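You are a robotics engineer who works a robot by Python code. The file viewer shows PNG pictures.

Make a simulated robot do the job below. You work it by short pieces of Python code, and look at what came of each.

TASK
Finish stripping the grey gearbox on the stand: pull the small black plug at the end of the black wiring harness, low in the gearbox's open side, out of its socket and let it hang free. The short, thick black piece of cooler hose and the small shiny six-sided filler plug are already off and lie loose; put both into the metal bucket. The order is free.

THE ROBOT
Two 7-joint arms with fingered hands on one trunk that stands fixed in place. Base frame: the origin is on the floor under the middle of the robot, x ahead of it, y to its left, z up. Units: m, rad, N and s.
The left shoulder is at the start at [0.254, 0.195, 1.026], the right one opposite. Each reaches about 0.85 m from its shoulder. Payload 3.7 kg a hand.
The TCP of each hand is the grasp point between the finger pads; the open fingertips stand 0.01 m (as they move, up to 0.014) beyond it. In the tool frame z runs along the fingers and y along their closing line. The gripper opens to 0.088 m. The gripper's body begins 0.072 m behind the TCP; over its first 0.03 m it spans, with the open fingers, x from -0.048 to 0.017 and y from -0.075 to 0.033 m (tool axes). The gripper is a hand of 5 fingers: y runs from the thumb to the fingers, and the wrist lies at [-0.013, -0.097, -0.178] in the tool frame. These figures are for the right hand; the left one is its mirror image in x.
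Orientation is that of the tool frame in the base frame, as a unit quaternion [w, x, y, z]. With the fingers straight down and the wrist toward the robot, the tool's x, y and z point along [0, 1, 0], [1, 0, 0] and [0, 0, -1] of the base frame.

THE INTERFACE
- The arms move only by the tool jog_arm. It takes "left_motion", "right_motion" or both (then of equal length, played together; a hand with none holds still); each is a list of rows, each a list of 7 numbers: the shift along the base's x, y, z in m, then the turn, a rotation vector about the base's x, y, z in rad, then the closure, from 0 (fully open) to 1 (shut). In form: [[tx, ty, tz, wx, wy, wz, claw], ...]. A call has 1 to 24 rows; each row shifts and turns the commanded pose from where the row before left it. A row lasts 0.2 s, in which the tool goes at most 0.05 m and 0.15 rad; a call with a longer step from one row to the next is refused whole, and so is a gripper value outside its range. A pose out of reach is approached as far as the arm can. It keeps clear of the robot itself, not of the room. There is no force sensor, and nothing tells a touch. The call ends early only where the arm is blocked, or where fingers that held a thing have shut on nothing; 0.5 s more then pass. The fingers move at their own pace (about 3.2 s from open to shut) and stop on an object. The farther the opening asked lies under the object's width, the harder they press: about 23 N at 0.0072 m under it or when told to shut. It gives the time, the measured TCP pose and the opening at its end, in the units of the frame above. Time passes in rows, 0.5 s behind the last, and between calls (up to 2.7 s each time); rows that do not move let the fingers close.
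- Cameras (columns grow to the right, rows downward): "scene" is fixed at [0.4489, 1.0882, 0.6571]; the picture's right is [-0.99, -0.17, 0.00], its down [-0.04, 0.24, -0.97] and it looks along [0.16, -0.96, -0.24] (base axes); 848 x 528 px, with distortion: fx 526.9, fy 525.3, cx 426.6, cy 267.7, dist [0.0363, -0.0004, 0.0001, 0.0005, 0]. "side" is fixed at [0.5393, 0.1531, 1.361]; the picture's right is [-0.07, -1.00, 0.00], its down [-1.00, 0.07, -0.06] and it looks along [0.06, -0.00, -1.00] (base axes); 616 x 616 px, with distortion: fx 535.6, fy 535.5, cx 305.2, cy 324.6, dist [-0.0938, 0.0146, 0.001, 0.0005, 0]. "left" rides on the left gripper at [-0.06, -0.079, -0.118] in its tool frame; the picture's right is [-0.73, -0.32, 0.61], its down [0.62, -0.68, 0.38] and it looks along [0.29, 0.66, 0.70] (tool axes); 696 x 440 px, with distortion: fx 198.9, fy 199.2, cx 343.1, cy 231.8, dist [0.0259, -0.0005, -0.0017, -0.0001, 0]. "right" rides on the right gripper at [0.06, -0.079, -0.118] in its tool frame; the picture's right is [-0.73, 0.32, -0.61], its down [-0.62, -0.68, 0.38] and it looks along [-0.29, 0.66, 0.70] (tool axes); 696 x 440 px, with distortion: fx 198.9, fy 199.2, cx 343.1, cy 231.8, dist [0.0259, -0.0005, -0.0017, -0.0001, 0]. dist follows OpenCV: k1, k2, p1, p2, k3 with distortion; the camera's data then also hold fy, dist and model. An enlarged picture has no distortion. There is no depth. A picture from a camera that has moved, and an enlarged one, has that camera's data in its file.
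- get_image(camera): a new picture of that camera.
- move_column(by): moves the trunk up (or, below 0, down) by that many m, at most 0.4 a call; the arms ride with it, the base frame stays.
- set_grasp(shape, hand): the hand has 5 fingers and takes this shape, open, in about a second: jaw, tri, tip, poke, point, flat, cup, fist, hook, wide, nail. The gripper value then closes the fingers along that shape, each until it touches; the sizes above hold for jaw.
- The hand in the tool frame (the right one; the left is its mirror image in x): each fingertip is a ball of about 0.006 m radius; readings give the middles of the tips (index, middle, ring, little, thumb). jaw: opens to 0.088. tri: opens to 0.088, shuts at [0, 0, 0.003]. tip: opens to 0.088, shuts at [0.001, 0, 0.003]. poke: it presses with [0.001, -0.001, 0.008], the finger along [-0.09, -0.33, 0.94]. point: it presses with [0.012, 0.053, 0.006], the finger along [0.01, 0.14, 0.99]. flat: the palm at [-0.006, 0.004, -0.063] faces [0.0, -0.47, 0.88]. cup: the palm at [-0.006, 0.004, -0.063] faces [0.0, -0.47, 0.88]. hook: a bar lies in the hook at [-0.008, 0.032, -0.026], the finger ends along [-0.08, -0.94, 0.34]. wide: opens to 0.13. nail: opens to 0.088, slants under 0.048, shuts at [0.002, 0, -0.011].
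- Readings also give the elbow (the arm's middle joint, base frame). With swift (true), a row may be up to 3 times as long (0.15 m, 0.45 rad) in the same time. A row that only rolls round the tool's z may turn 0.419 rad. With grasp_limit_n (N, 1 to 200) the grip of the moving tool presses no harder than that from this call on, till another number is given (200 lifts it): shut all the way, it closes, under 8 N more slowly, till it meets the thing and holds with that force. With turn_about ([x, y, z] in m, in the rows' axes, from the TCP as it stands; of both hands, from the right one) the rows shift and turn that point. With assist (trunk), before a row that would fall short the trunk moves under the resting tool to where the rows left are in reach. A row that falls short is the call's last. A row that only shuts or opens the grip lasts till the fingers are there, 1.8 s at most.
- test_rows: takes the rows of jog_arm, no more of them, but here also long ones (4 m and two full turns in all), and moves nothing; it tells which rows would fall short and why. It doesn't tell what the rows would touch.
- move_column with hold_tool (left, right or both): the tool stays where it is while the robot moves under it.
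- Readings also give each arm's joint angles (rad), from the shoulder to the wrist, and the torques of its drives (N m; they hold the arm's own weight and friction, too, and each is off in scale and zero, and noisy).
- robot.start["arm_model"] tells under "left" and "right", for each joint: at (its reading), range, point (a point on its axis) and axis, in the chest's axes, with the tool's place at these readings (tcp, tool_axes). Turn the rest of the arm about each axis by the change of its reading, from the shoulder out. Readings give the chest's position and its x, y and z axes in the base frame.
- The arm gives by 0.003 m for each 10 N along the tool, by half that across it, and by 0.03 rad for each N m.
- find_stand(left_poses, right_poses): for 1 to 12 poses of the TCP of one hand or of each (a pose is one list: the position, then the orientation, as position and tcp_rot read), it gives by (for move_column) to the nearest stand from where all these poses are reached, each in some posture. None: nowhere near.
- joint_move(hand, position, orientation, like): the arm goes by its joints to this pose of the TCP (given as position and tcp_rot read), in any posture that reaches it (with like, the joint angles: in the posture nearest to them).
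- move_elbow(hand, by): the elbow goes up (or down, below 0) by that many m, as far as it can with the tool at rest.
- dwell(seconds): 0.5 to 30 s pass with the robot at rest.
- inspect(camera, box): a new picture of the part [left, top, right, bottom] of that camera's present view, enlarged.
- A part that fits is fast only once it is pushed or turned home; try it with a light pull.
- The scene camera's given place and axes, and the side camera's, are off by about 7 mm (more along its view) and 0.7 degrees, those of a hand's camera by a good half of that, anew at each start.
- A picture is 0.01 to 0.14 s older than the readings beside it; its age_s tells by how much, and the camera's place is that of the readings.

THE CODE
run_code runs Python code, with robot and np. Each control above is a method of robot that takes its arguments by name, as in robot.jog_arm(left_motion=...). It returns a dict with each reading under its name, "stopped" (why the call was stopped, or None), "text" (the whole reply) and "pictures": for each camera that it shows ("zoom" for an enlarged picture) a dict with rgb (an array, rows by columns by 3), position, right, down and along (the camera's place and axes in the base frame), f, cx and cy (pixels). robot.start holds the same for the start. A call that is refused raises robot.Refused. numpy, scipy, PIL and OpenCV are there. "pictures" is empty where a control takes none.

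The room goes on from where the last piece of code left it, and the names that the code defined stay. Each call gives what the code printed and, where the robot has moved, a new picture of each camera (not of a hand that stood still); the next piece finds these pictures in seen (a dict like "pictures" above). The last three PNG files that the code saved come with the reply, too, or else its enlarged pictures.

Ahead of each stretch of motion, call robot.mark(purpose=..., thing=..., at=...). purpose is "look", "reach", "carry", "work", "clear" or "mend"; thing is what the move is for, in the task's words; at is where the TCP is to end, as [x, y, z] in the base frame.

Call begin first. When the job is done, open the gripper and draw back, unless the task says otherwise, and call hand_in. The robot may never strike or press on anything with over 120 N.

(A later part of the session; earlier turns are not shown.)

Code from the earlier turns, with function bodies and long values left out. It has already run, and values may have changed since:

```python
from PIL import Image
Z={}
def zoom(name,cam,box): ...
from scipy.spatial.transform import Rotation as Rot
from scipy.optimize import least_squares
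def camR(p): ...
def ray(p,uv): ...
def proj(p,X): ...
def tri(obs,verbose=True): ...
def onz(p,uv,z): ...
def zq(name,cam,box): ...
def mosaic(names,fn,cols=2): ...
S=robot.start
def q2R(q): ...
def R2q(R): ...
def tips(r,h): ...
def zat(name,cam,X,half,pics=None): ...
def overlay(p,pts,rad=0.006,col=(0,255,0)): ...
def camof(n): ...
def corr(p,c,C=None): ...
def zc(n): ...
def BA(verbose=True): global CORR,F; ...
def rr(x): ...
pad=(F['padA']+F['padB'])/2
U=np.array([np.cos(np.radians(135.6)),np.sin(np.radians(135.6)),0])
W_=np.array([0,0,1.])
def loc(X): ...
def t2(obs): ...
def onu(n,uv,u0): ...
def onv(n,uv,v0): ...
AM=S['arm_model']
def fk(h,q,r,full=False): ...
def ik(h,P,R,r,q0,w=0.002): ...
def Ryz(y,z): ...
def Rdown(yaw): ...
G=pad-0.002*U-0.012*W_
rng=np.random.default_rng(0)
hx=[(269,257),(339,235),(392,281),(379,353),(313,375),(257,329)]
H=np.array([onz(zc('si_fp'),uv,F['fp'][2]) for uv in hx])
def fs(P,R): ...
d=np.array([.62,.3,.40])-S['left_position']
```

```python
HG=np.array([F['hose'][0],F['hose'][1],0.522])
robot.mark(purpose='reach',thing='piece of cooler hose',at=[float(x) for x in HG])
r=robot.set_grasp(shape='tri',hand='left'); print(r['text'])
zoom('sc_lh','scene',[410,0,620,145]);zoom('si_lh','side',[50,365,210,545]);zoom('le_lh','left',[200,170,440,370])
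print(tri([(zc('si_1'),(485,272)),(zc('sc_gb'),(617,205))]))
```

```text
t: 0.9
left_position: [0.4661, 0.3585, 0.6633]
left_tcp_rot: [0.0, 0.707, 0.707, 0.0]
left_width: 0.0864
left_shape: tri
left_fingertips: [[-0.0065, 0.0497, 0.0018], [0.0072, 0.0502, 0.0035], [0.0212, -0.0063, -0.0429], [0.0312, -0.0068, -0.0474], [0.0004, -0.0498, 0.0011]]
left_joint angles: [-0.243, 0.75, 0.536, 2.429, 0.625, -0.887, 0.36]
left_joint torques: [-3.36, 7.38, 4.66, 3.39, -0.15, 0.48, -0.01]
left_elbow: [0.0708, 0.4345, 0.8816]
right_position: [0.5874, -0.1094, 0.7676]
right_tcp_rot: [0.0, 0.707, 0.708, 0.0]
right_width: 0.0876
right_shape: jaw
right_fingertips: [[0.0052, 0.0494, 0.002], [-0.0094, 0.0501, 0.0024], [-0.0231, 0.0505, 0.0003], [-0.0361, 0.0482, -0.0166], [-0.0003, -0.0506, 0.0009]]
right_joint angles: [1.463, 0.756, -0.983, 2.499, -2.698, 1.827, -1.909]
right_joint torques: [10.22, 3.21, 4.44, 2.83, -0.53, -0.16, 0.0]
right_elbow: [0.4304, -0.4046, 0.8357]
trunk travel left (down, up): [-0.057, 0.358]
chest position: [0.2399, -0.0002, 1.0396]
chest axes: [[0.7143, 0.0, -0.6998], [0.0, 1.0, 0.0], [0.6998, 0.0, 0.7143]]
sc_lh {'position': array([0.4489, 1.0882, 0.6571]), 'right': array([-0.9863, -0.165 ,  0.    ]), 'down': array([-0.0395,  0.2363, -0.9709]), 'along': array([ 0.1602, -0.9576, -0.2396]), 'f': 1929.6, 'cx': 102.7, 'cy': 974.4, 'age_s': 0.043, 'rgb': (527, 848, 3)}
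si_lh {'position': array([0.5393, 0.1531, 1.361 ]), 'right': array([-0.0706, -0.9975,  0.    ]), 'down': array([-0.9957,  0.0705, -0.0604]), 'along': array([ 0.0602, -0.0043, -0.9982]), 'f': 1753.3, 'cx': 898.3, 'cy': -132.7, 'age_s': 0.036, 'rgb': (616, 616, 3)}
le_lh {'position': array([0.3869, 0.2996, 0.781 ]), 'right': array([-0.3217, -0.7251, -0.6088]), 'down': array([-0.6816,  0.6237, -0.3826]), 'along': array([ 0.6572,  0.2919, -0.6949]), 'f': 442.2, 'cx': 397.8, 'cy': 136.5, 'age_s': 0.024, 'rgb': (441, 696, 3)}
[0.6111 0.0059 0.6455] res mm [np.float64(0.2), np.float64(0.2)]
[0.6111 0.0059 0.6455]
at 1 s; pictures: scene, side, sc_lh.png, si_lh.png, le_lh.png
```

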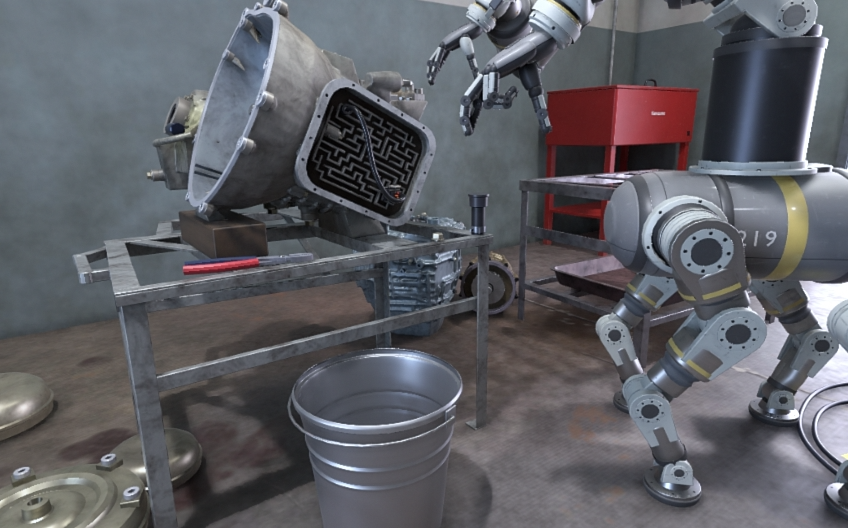

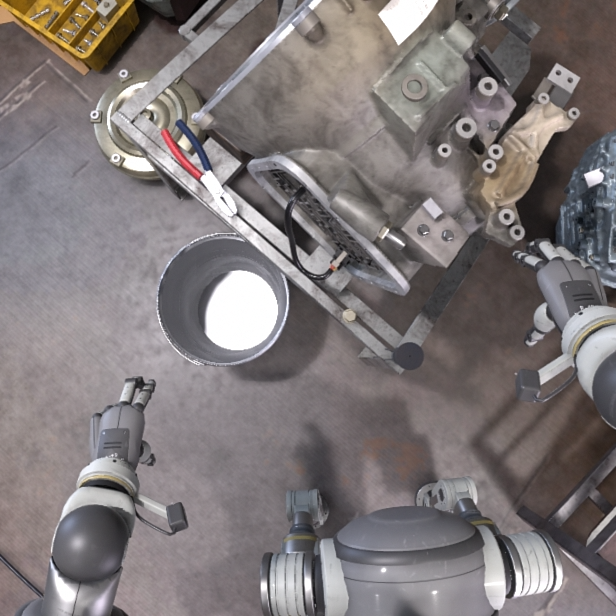

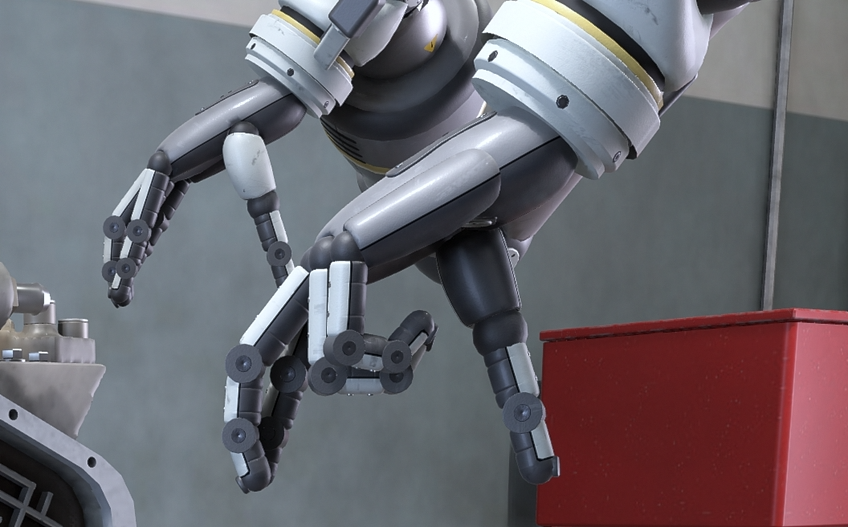

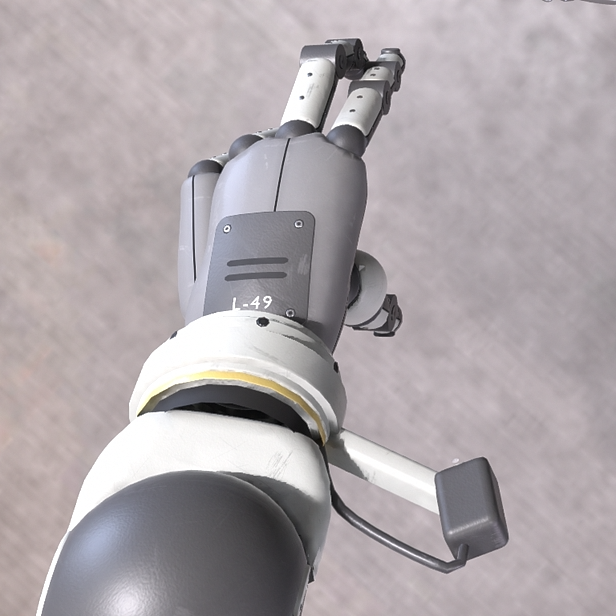

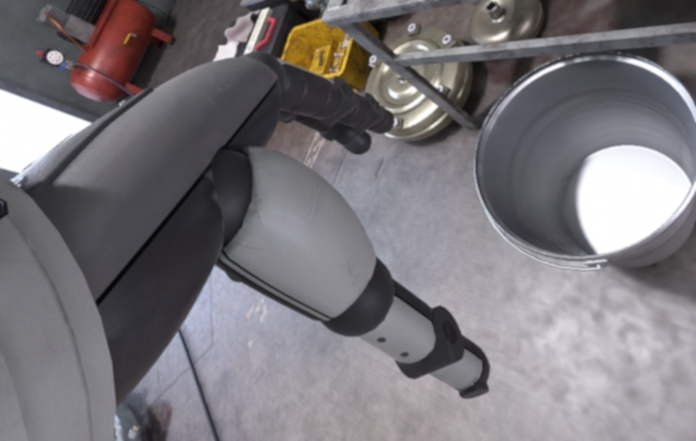

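```python
from scipy.interpolate import PchipInterpolator
from scipy.spatial.transform import Slerp
CMD={'P':np.array(S['left_position'],float),'R':Rdown(0),'c':0.0}
def plan(wps,vmax=0.04,wmax=0.13,ease=2.0,start=None):
    """wps: list of (P,R,c); smooth path, eased ends"""
    st=start or CMD
    Ps=np.array([st['P']]+[w[0] for w in wps],float);Rs=Rot.from_matrix([st['R']]+[w[1] for w in wps]);cs=[st['c']]+[w[2] for w in wps]
    seg=[max(np.linalg.norm(Ps[i+1]-Ps[i])/vmax,(Rs[i+1]*Rs[i].inv()).magnitude()/wmax,1e-3) for i in range(len(wps))]
    s=np.r_[0,np.cumsum(seg)];fP=PchipInterpolator(s,Ps);fR=Slerp(s,Rs)
    ss=np.linspace(0,s[-1],600);PP=fP(ss);RR=fR(ss)
    ds=np.maximum(np.linalg.norm(np.diff(PP,axis=0),axis=1)/vmax,(RR[1:]*RR[:-1].inv()).magnitude()/wmax)+1e-9
    L=np.r_[0,np.cumsum(ds)]
    n=1
    while True:
        k=np.arange(n); v=np.minimum(1,np.minimum((k+1)/(ease+1),(n-k)/(ease+1)))
        if v.sum()>=L[-1]: break
        n+=1
    t=np.interp(np.cumsum(v)/v.sum()*L[-1],L,ss);t=np.minimum(t,s[-1]);t[-1]=s[-1]
    return [(fP(x),fR(x).as_matrix(),float(np.interp(x,s,cs))) for x in t]
def torows(path):
    rows=[];P,R=CMD['P'],CMD['R']
    for p,r_,c in path:
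        rows.append([*map(float,p-P),*map(float,Rot.from_matrix(r_@R.T).as_rotvec()),float(c)]);P,R=p,r_
    return rows
def show(r):
    print('t',r['t'],'stopped',r['stopped']);
    for k in ['left_position','left_width','left_fingertips','left_joint angles','left_joint torques','left_elbow','right_position','chest position']: print(k,r[k])
    print('pos err',np.array(r['left_position'])-CMD['P'],'rot err',Rot.from_matrix(q2R(r['left_tcp_rot'])@CMD['R'].T).as_rotvec())
def test(path):
    t=robot.test_rows(left_motion=torows(path))['text'];print(len(path),t);return t
def go(path,**kw):
    global last
    assert len(path)<=24,len(path)
    r=robot.jog_arm(left_motion=torows(path),**kw);last=r
    CMD['P'],CMD['R'],CMD['c']=np.array(path[-1][0]),path[-1][1],path[-1][2]
    show(r)
    if r['stopped']: print(r['text'])
    return r
RH=Rdown(-35)
path=plan([([.512,.05,.592],Rdown(-32),.2),(HG+[0,0,.04],RH,.2),(HG,RH,.2)],ease=3)
for p in path: print(p[0])
t=test(path)
```

```text
[0.4671 0.3486 0.6624]
[0.4693 0.329  0.6605]
[0.4728 0.2996 0.6567]
[0.4779 0.2607 0.6502]
[0.4833 0.2222 0.6421]
[0.4891 0.184  0.6327]
[0.4952 0.1461 0.6223]
[0.5016 0.1085 0.6109]
[0.5082 0.0712 0.599 ]
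[0.5152 0.0338 0.5873]
[ 0.5231 -0.0032  0.5751]
[ 0.526  -0.0161  0.5518]
[ 0.526  -0.0161  0.5319]
[ 0.526  -0.0161  0.522 ]
14 every row is in reach
left fingertips at the last pose, as now bent (base frame): [[0.562, -0.05, 0.52], [0.571, -0.039, 0.519], [0.533, 0.005, 0.565], [0.538, 0.014, 0.569], [0.485, 0.013, 0.521]]
at 1 s; pictures: scene, side
```

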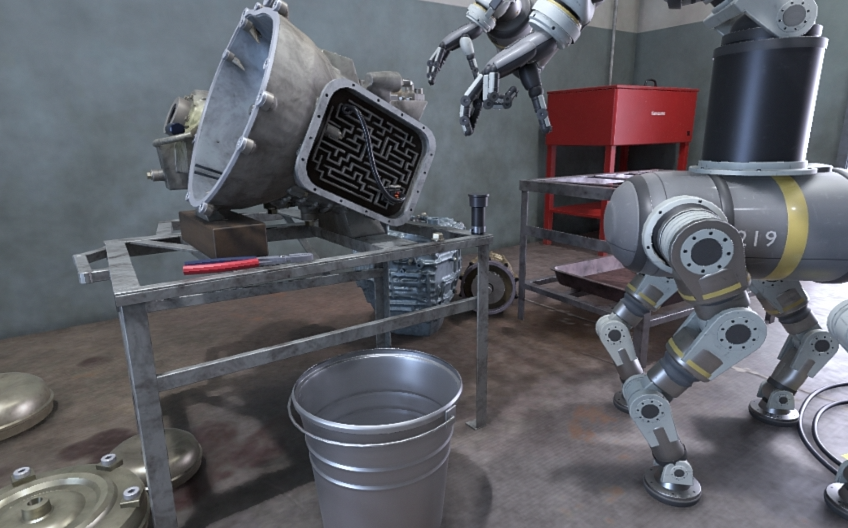

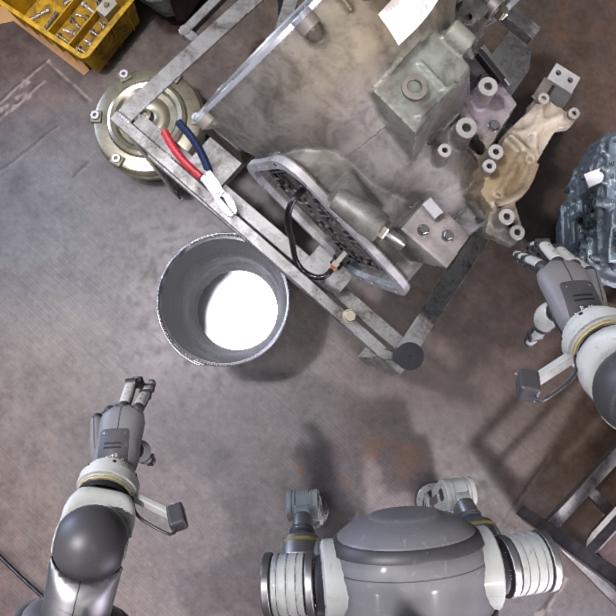

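```python
path=path[:10]+[(np.array([.522,.004,.578]),Rdown(-34),.2),(HG+[0,.003,.044],RH,.2),(HG+[0,0,.029],RH,.2),(HG+[0,0,.016],RH,.2),(HG+[0,0,.006],RH,.2),(HG,RH,.2)]
r=go(path)
def look(X,fn='look.png',hs=(30,30,60),pts=None,cols=2):
    ims=[]
    T=tips(last,'left')
    for cam,h in zip(['scene','side','left'],hs):
        p=robot.get_image(camera=cam)['pictures'][cam]
        z=zat(cam[:2]+'_now',cam,X,h,{cam:corr(p,cam)})
        im=overlay(corr(z,cam),T[[0,1,4]])
        if pts is not None:
            zz=corr(z,cam);zz['rgb']=im;im=overlay(zz,pts,.0005,(255,0,255))
        ims.append(im)
    mosaic(ims,fn,cols)
look(HG,pts=[F['hose']],hs=(35,40,80))
```

```text
t 4.6 stopped None
left_position [0.526, -0.0159, 0.5206]
left_width 0.073
left_fingertips [[-0.006, 0.0401, 0.005], [0.0068, 0.0415, 0.0042], [0.021, -0.0058, -0.0451], [0.0303, -0.0073, -0.0519], [-0.0001, -0.0403, 0.0028]]
left_joint angles [0.621, 0.25, -0.71, 1.95, -0.01, -1.033, 0.159]
left_joint torques [4.62, -2.59, 0.54, 5.68, -0.13, 0.48, -0.01]
left_elbow [0.2273, 0.2574, 0.6979]
right_position [0.5874, -0.1093, 0.7676]
chest position [0.2399, -0.0002, 1.0396]
pos err [ 0.      0.0002 -0.0014] rot err [ 0.0027 -0.0009 -0.0013]
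at 5 s; pictures: scene, left, side, look.png
```

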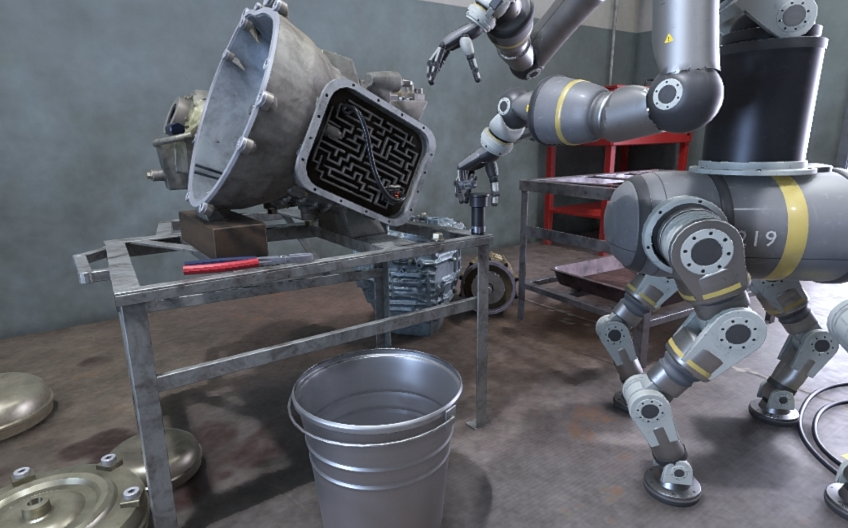

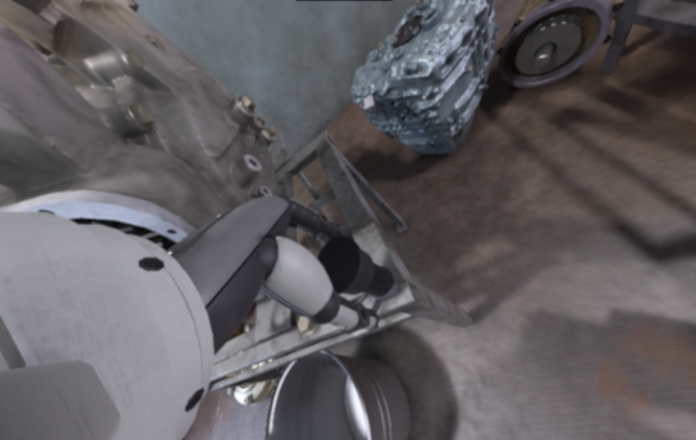

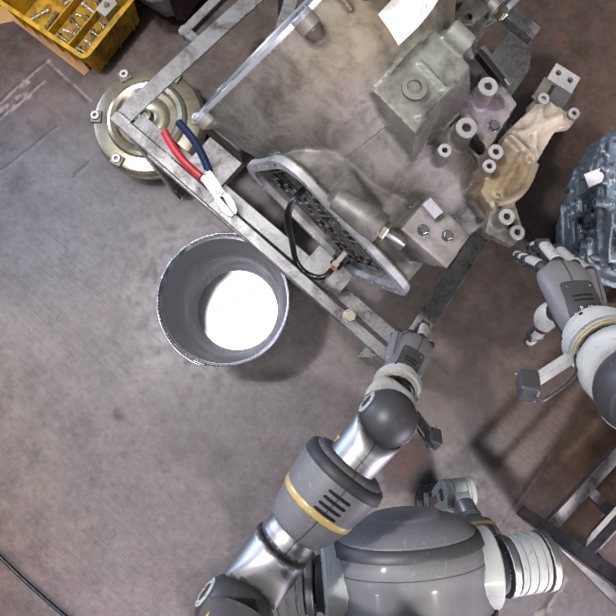

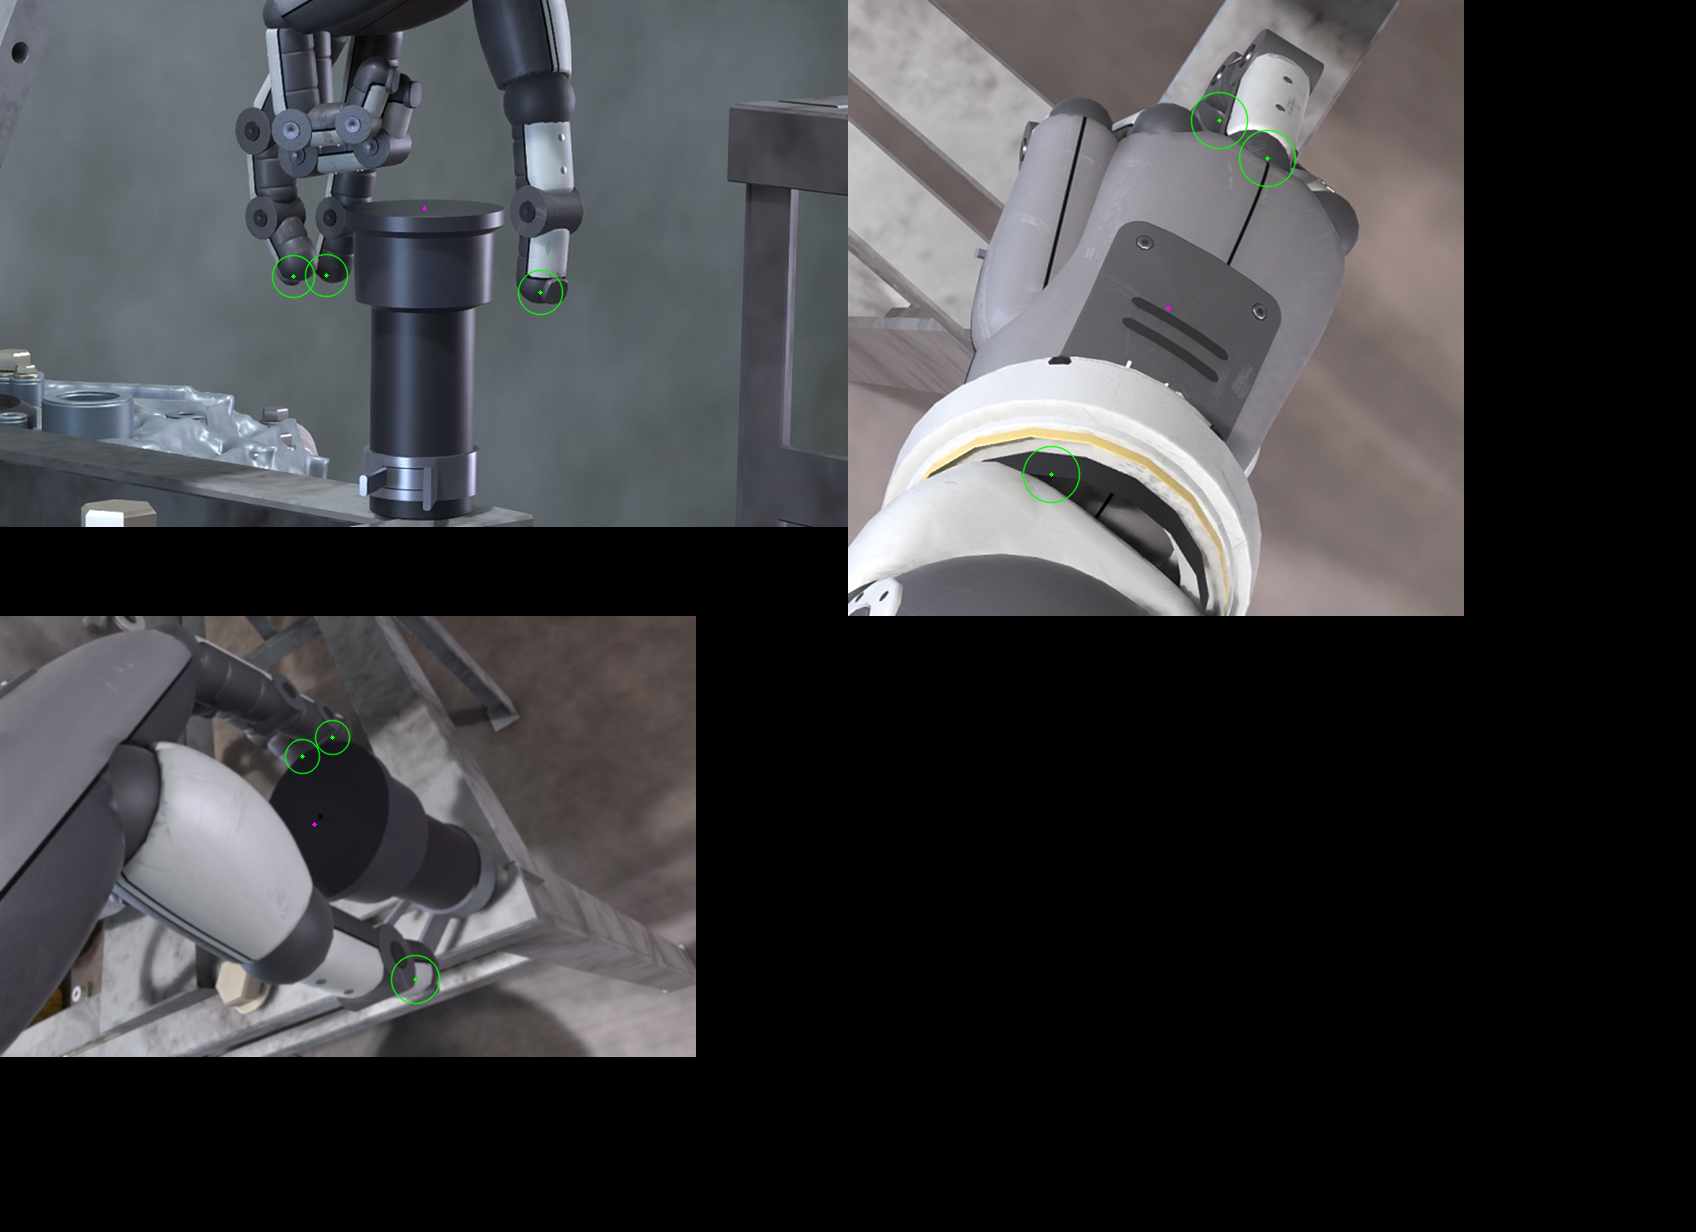

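```python
g=robot.get_image(camera='left');print(g.keys(),g['text']);print(g['pictures']['left']['position'],last['pictures'].keys())
Z['le_hose']=Z['le_now'];Z['sc_hose']=Z['sc_now'];last_h=last
path=[(HG,RH,c) for c in (.3,.4,.5,.75)]
r=go([(HG,RH,.75)],grasp_limit_n=12)
look(HG,pts=[F['hose']],hs=(35,40,80))
```

```text
dict_keys(['stopped', 'text', 'taken', 'pictures']) taken
[ 0.4267 -0.0196  0.6406] dict_keys([])
t 6.3 stopped None
left_position [0.5262, -0.0159, 0.5209]
left_width 0.0346
left_fingertips [[-0.0073, 0.0251, 0.0026], [0.0073, 0.0226, 0.0025], [0.0209, -0.0063, -0.0503], [0.0298, -0.0065, -0.0549], [-0.0009, -0.0227, 0.0022]]
left_joint angles [0.621, 0.25, -0.71, 1.95, -0.01, -1.031, 0.159]
left_joint torques [4.03, -1.92, 0.63, 5.38, -0.08, 0.54, 0.0]
left_elbow [0.2273, 0.2574, 0.6979]
right_position [0.5874, -0.1093, 0.7676]
chest position [0.24, -0.0002, 1.0396]
pos err [ 0.0002  0.0002 -0.0011] rot err [ 0.0027 -0.0009 -0.0013]
at 6 s; pictures: scene, left, side, look.png
```

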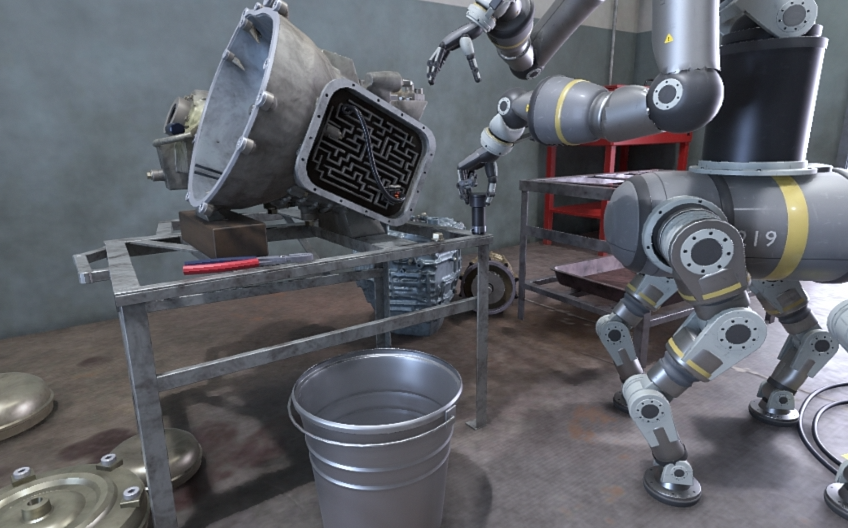

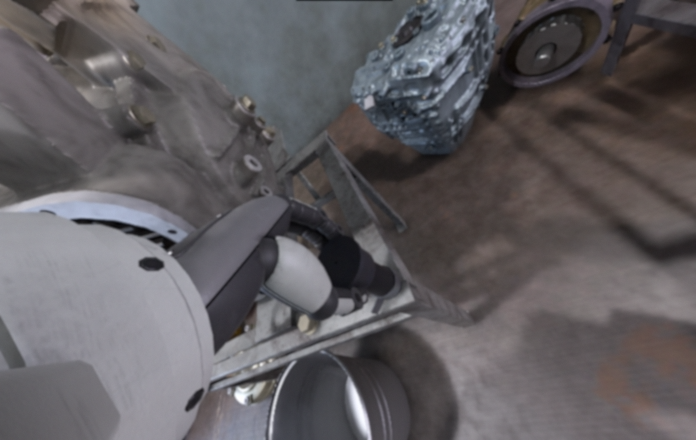

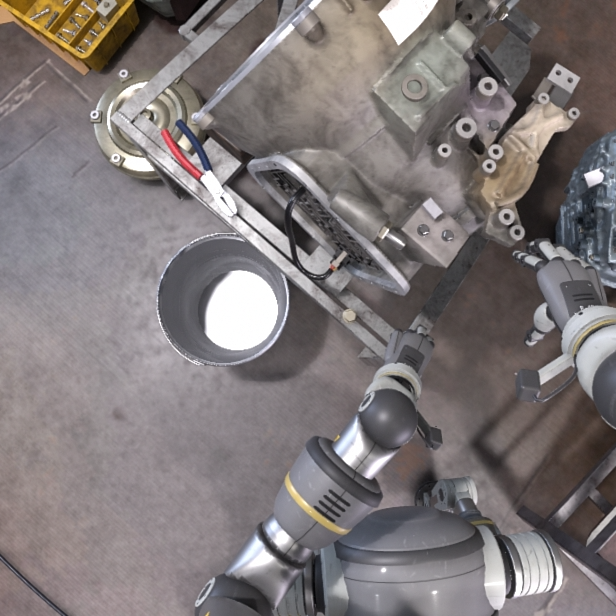

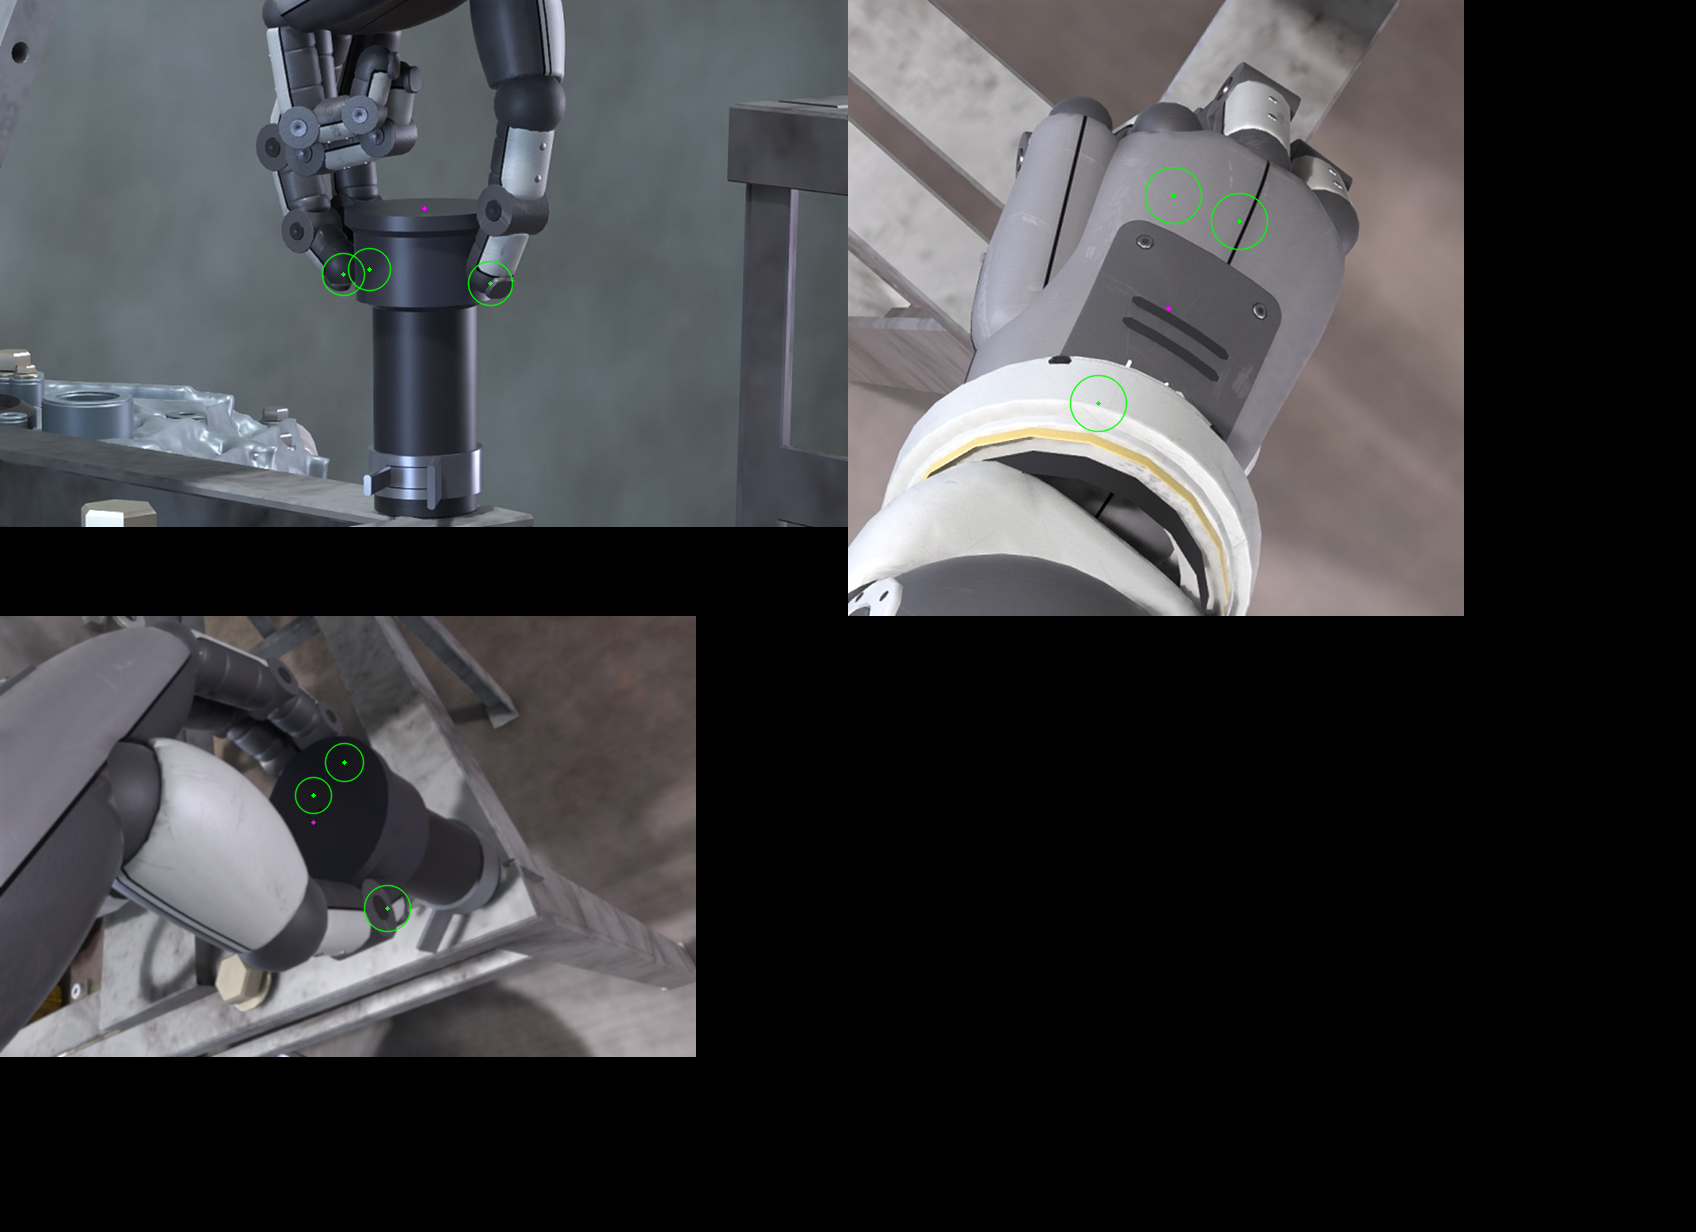

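```python
DROP=np.array([.612,.293,.28]);RB=Rdown(15)
path=plan([(HG+[0,.002,.025],RH,.75),([.52,.09,.56],Rdown(-22),.75),([.572,.25,.47],Rdown(5),.75),([.61,.291,.36],RB,.75),(DROP,RB,.75)],ease=3)
t=test(path)
if t.startswith('every'):
    robot.mark(purpose='carry',thing='piece of cooler hose',at=DROP.tolist())
    r=go(path); look(DROP,hs=(70,60,100))
```

```text
17 every row is in reach
left fingertips at the last pose, as now bent (base frame): [[0.638, 0.293, 0.277], [0.632, 0.306, 0.277], [0.601, 0.312, 0.33], [0.597, 0.32, 0.335], [0.591, 0.286, 0.278]]
t 10.2 stopped None
left_position [0.6111, 0.2919, 0.2796]
left_width 0.0338
left_fingertips [[-0.0067, 0.0248, 0.0027], [0.0082, 0.0223, 0.0034], [0.0207, -0.0042, -0.055], [0.0312, -0.0047, -0.0595], [-0.001, -0.0227, 0.0027]]
left_joint angles [0.927, 0.138, 0.009, 0.571, -0.291, -0.105, 0.557]
left_joint torques [9.2, 4.91, 0.6, 3.3, -0.05, 0.43, -0.03]
left_elbow [0.3359, 0.2414, 0.7047]
right_position [0.5874, -0.1093, 0.7676]
chest position [0.2397, -0.0002, 1.0401]
pos err [-0.0009 -0.0011 -0.0004] rot err [0.     0.     0.0036]
at 10 s; pictures: scene, left, side, look.png
```

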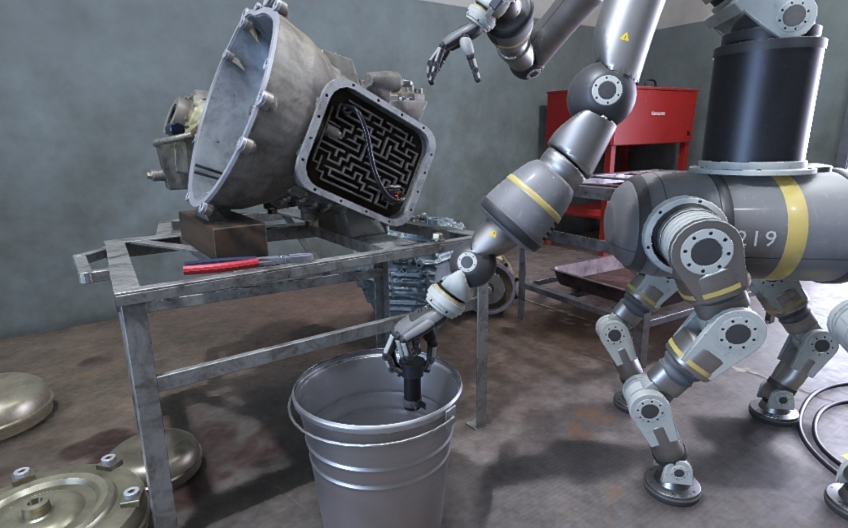

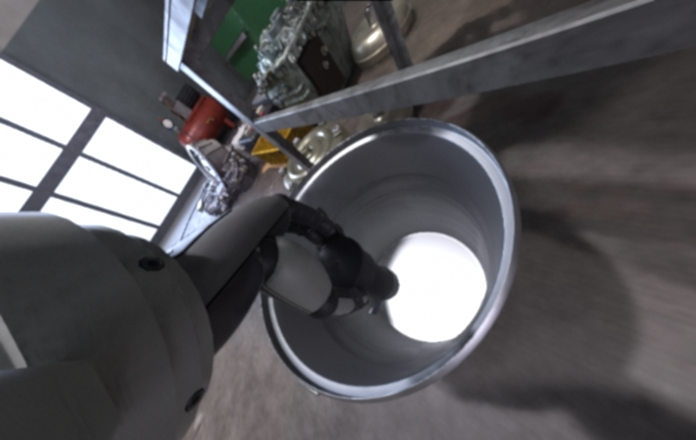

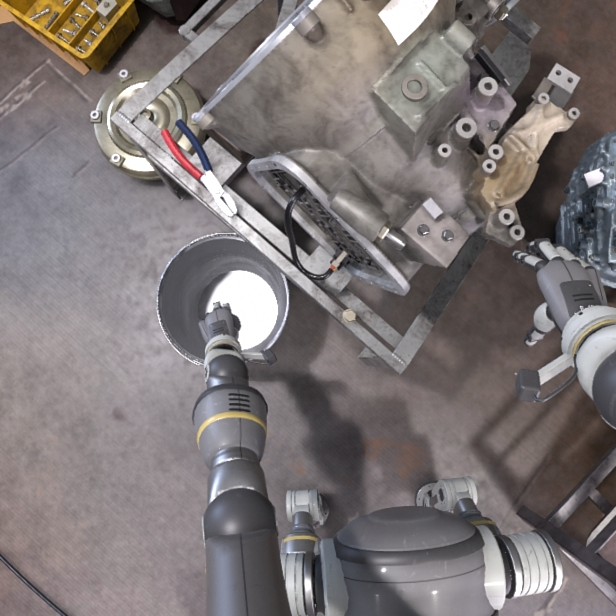

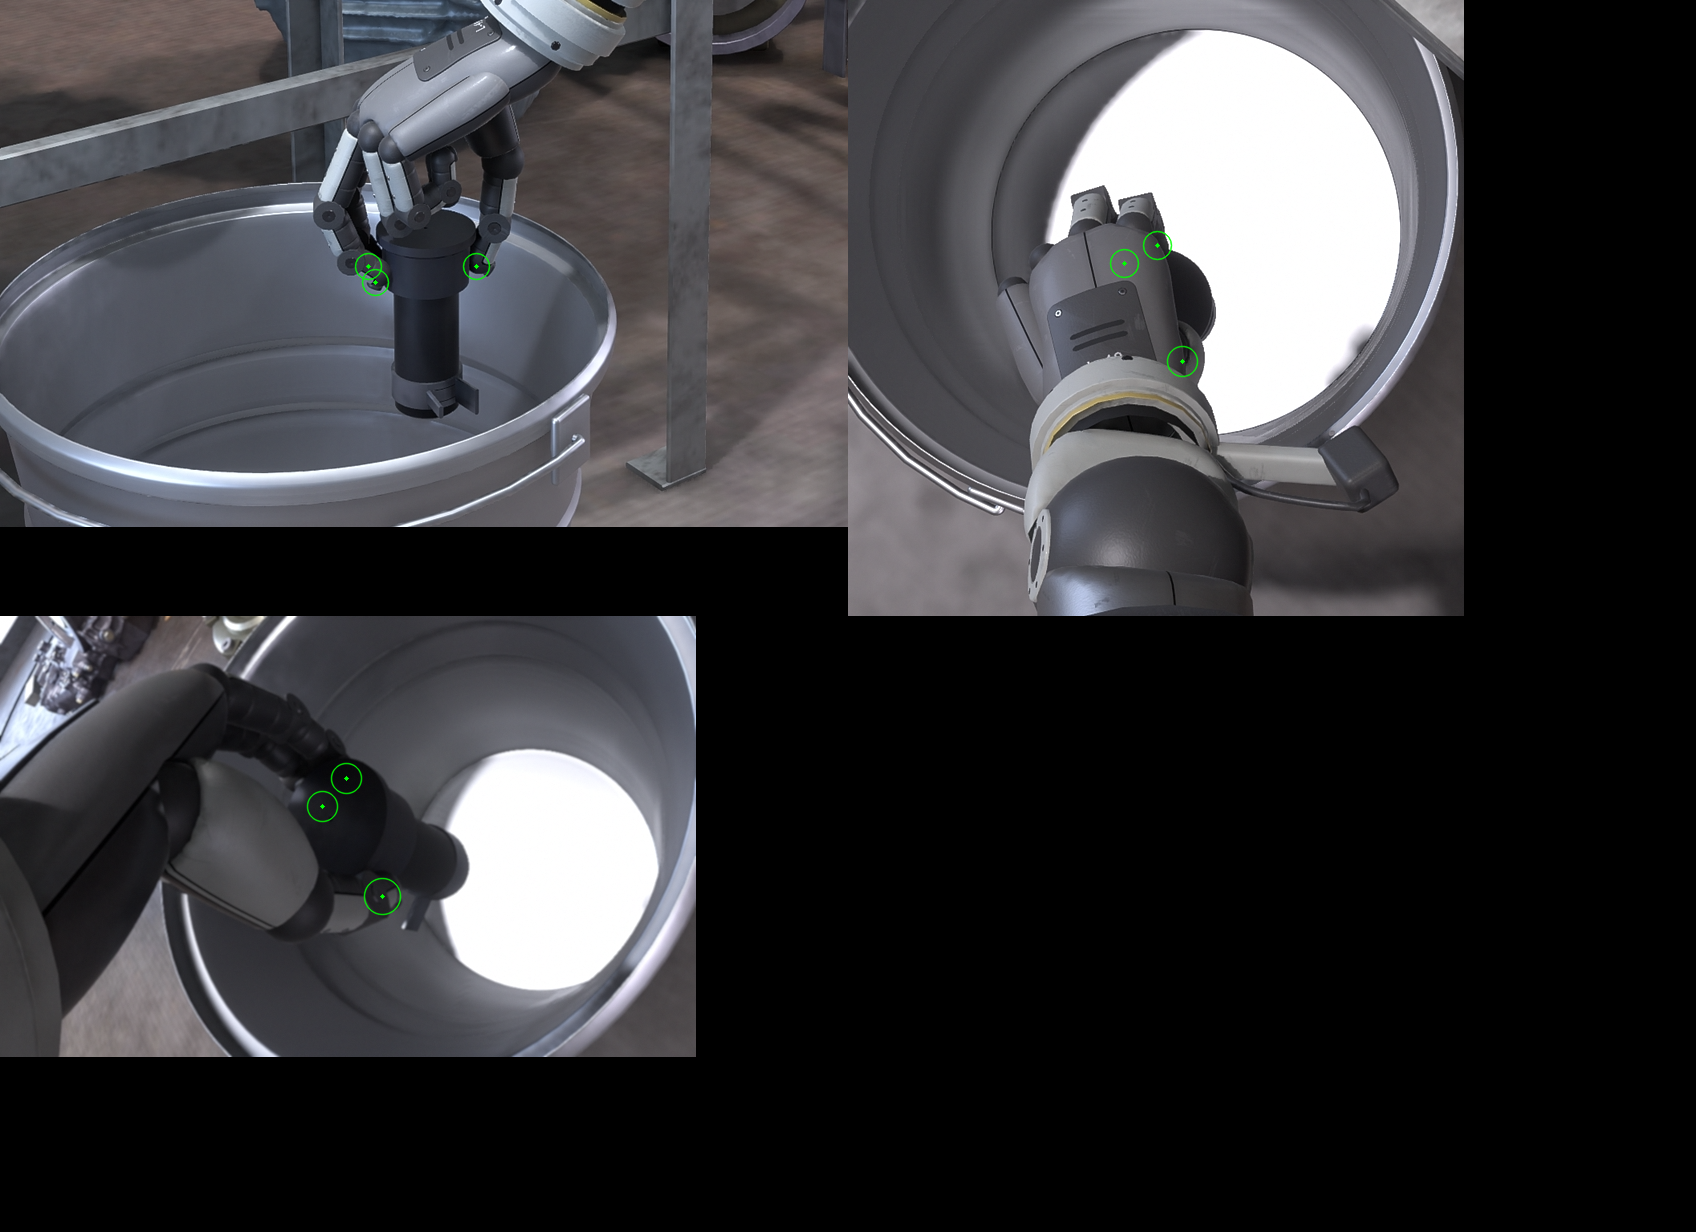

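```python
robot.mark(purpose='clear',thing='piece of cooler hose',at=DROP.tolist())
r=go([(DROP,RB,.3)])
FG=np.array([F['fp'][0],F['fp'][1],.4675])
robot.mark(purpose='reach',thing='filler plug',at=FG.tolist())
last=robot.set_grasp(shape='tip',hand='left');CMD['c']=0.;show(last)
look(np.array([.66,.305,.1]),hs=(140,60,100))
```

```text
t 11.9 stopped None
left_position [0.6113, 0.2935, 0.2806]
left_width 0.0629
left_fingertips [[-0.0067, 0.037, 0.0036], [0.0077, 0.0378, 0.0031], [0.0212, -0.0057, -0.0484], [0.0307, -0.0073, -0.0528], [-0.001, -0.0381, 0.0026]]
left_joint angles [0.925, 0.138, 0.009, 0.574, -0.29, -0.108, 0.557]
left_joint torques [9.49, 4.52, 0.44, 3.14, -0.02, 0.45, -0.02]
left_elbow [0.3359, 0.2414, 0.7047]
right_position [0.5874, -0.1094, 0.7676]
chest position [0.2397, -0.0002, 1.0401]
pos err [-0.0007  0.0005  0.0006] rot err [0.     0.     0.0036]
t 12.8 stopped None
left_position [0.6114, 0.2934, 0.2806]
left_width 0.0786
left_fingertips [[0.0, 0.0453, 0.0028], [0.0086, -0.0034, -0.0353], [0.021, -0.006, -0.0474], [0.0301, -0.0069, -0.0524], [0.0002, -0.0501, 0.0018]]
left_joint angles [0.925, 0.138, 0.009, 0.574, -0.29, -0.108, 0.557]
left_joint torques [9.5, 4.22, 0.67, 3.05, -0.03, 0.46, -0.02]
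left_elbow [0.3359, 0.2414, 0.7047]
right_position [0.5874, -0.1093, 0.7676]
chest position [0.2397, -0.0002, 1.0401]
pos err [-0.0006  0.0004  0.0006] rot err [0.     0.     0.0036]
at 16 s; pictures: scene, left, side, look.png
```

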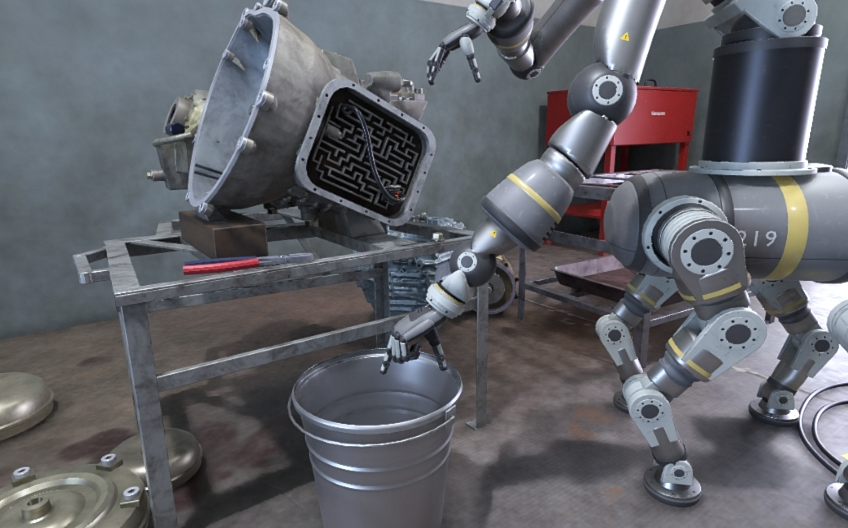

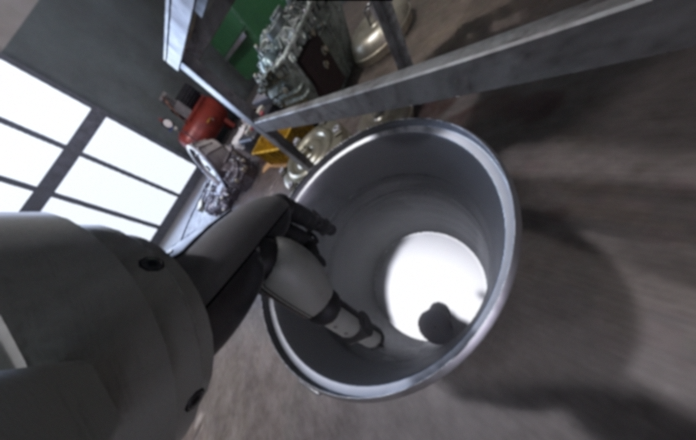

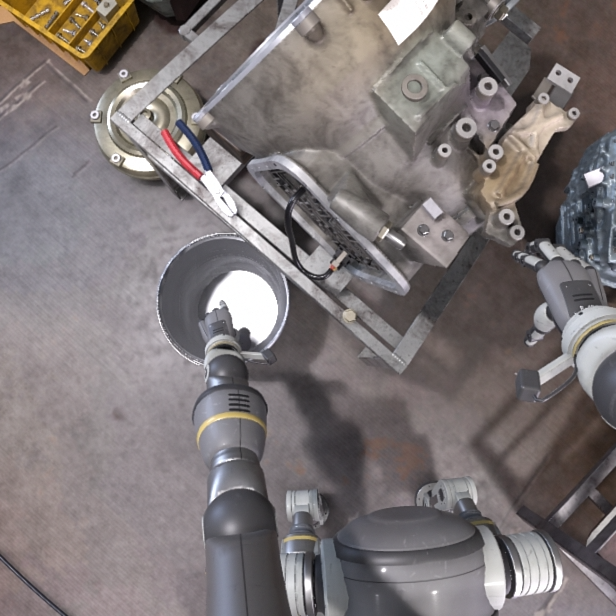

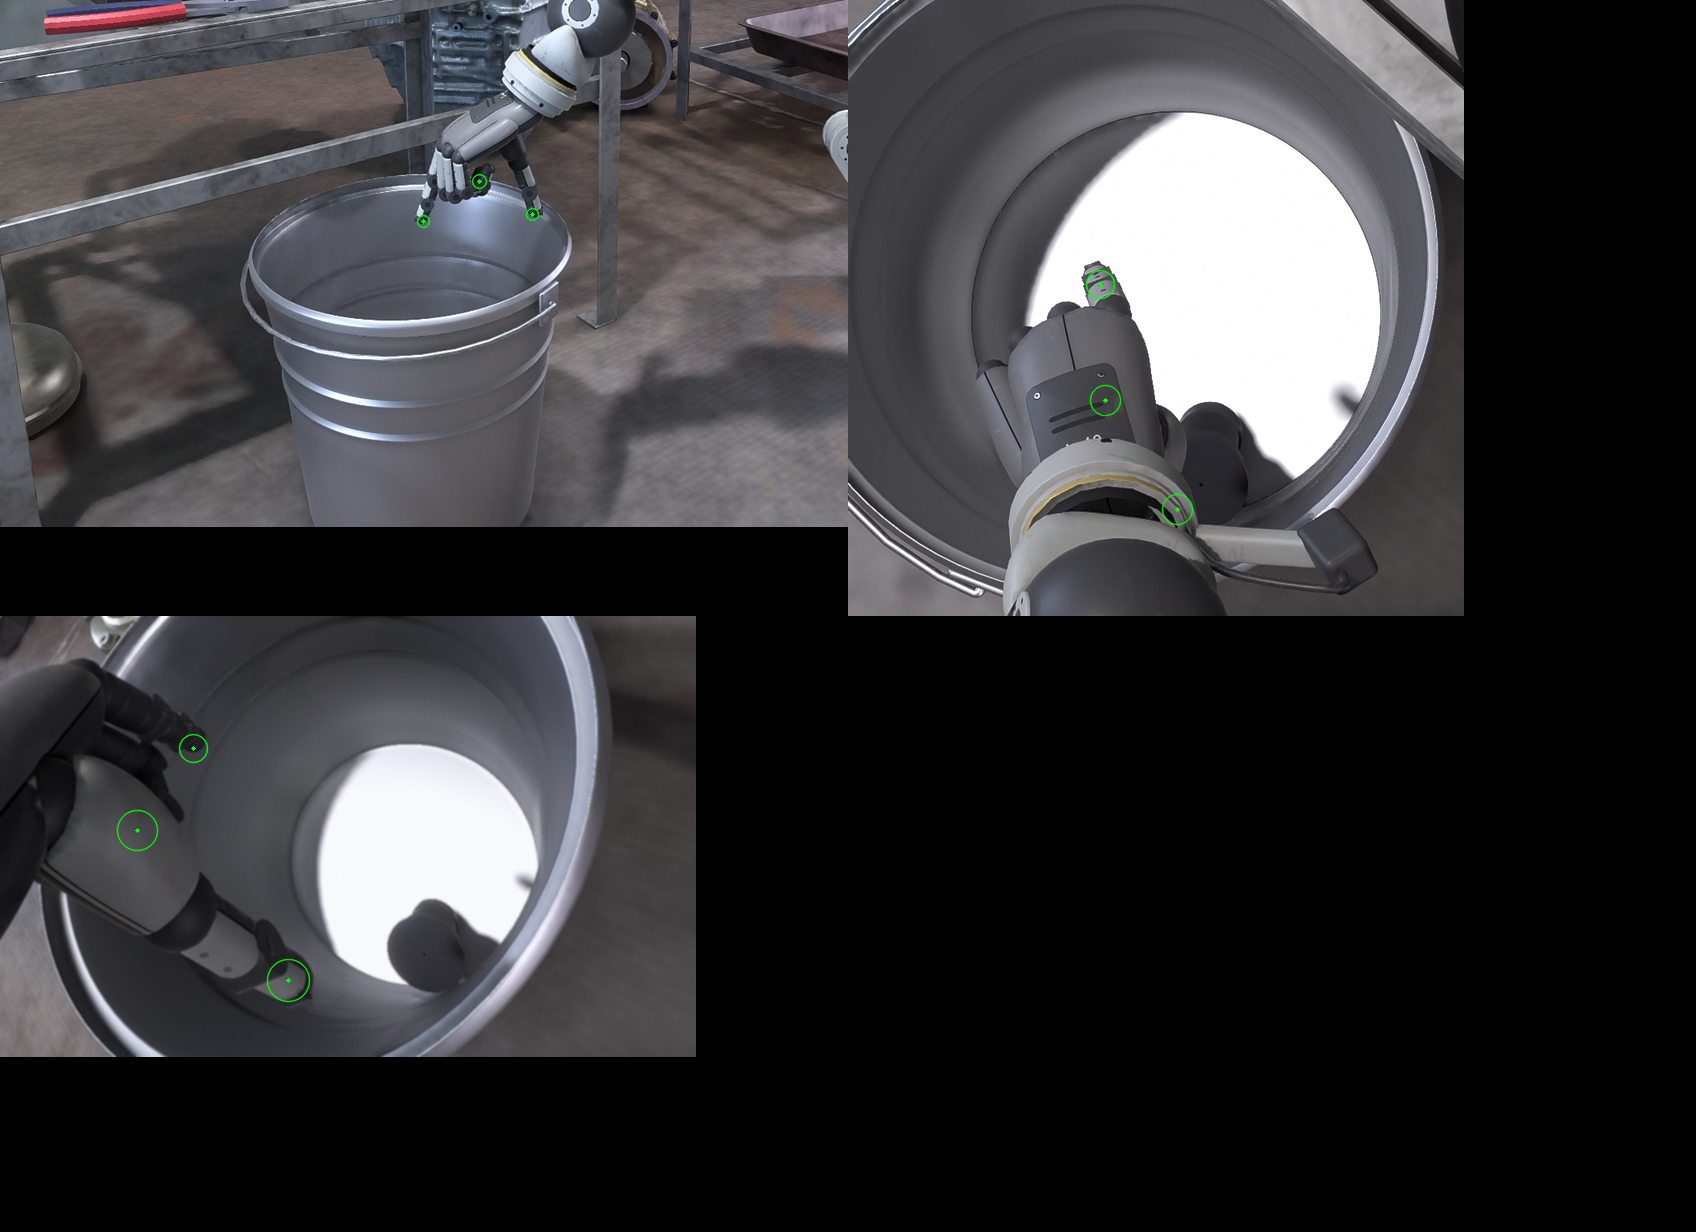

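```python
RF=Rdown(15)
path=plan([([.578,.22,.42],RF,.55),([.574,.11,.498],RF,.58),(FG+[-.002,.003,.024],RF,.58)],ease=2)
path+=[(FG+[0,0,.014],RF,.58),(FG+[0,0,.007],RF,.58),(FG+[0,0,.003],RF,.58)]
t=test(path)
for p in path: print(p[0],loc(p[0]))
if t.startswith('every'):
    r=go(path); look(FG,pts=[F['fp']],hs=(20,30,45))
    p=zat('ri_now','right',FG,30);Image.fromarray(overlay(corr(p,'right'),tips(last,'left')[[0,4]])).save('ri.png')
```

```text
14 every row is in reach
left fingertips at the last pose, as now bent (base frame): [[0.646, 0.078, 0.469], [0.595, 0.072, 0.511], [0.588, 0.084, 0.518], [0.585, 0.092, 0.523], [0.55, 0.052, 0.47]]
[0.6084 0.2898 0.2921] [ 182.2994   96.7311 -271.0457]
[0.6013 0.2819 0.3158] [ 181.8384   86.1185 -247.312 ]
[0.5915 0.2666 0.3503] [ 178.1488   68.3689 -212.7909]
[0.5835 0.2474 0.3833] [ 170.4445   49.103  -179.7817]
[0.5785 0.2246 0.4145] [ 158.0501   29.2643 -148.6002]
[0.5765 0.1987 0.4436] [ 141.3278    9.3599 -119.5273]
[0.5752 0.1701 0.47  ] [122.2666 -12.0121 -93.0683]
[0.5743 0.1374 0.4912] [100.0565 -35.9871 -71.9429]
[0.5762 0.0998 0.4977] [ 72.313  -61.4986 -65.3762]
[0.5901 0.0781 0.4946] [ 47.2497 -67.3007 -68.5089]
[0.5976 0.0679 0.4915] [ 34.7754 -69.2494 -71.601 ]
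[0.5996 0.0649 0.4815] [ 31.2475 -69.9934 -81.601 ]
[0.5996 0.0649 0.4745] [ 31.2475 -69.9934 -88.601 ]
[0.5996 0.0649 0.4705] [ 31.2475 -69.9934 -92.601 ]
t 21.2 stopped None
left_position [0.5993, 0.0657, 0.4707]
left_width 0.0344
left_fingertips [[0.0001, 0.0238, 0.0044], [0.0079, -0.0029, -0.0401], [0.0214, -0.0063, -0.0462], [0.0301, -0.0069, -0.0524], [0.0006, -0.0241, 0.0035]]
left_joint angles [0.749, 0.215, -0.702, 1.672, -0.424, -1.173, 1.105]
left_joint torques [6.76, -1.75, 1.56, 5.19, -0.61, 0.35, 0.04]
left_elbow [0.269, 0.2451, 0.6972]
right_position [0.5873, -0.1093, 0.7676]
chest position [0.2401, -0.0002, 1.0393]
pos err [-0.0003  0.0008  0.0002] rot err [0.     0.     0.0036]
at 21 s; pictures: scene, left, side, look.png, ri.png
```

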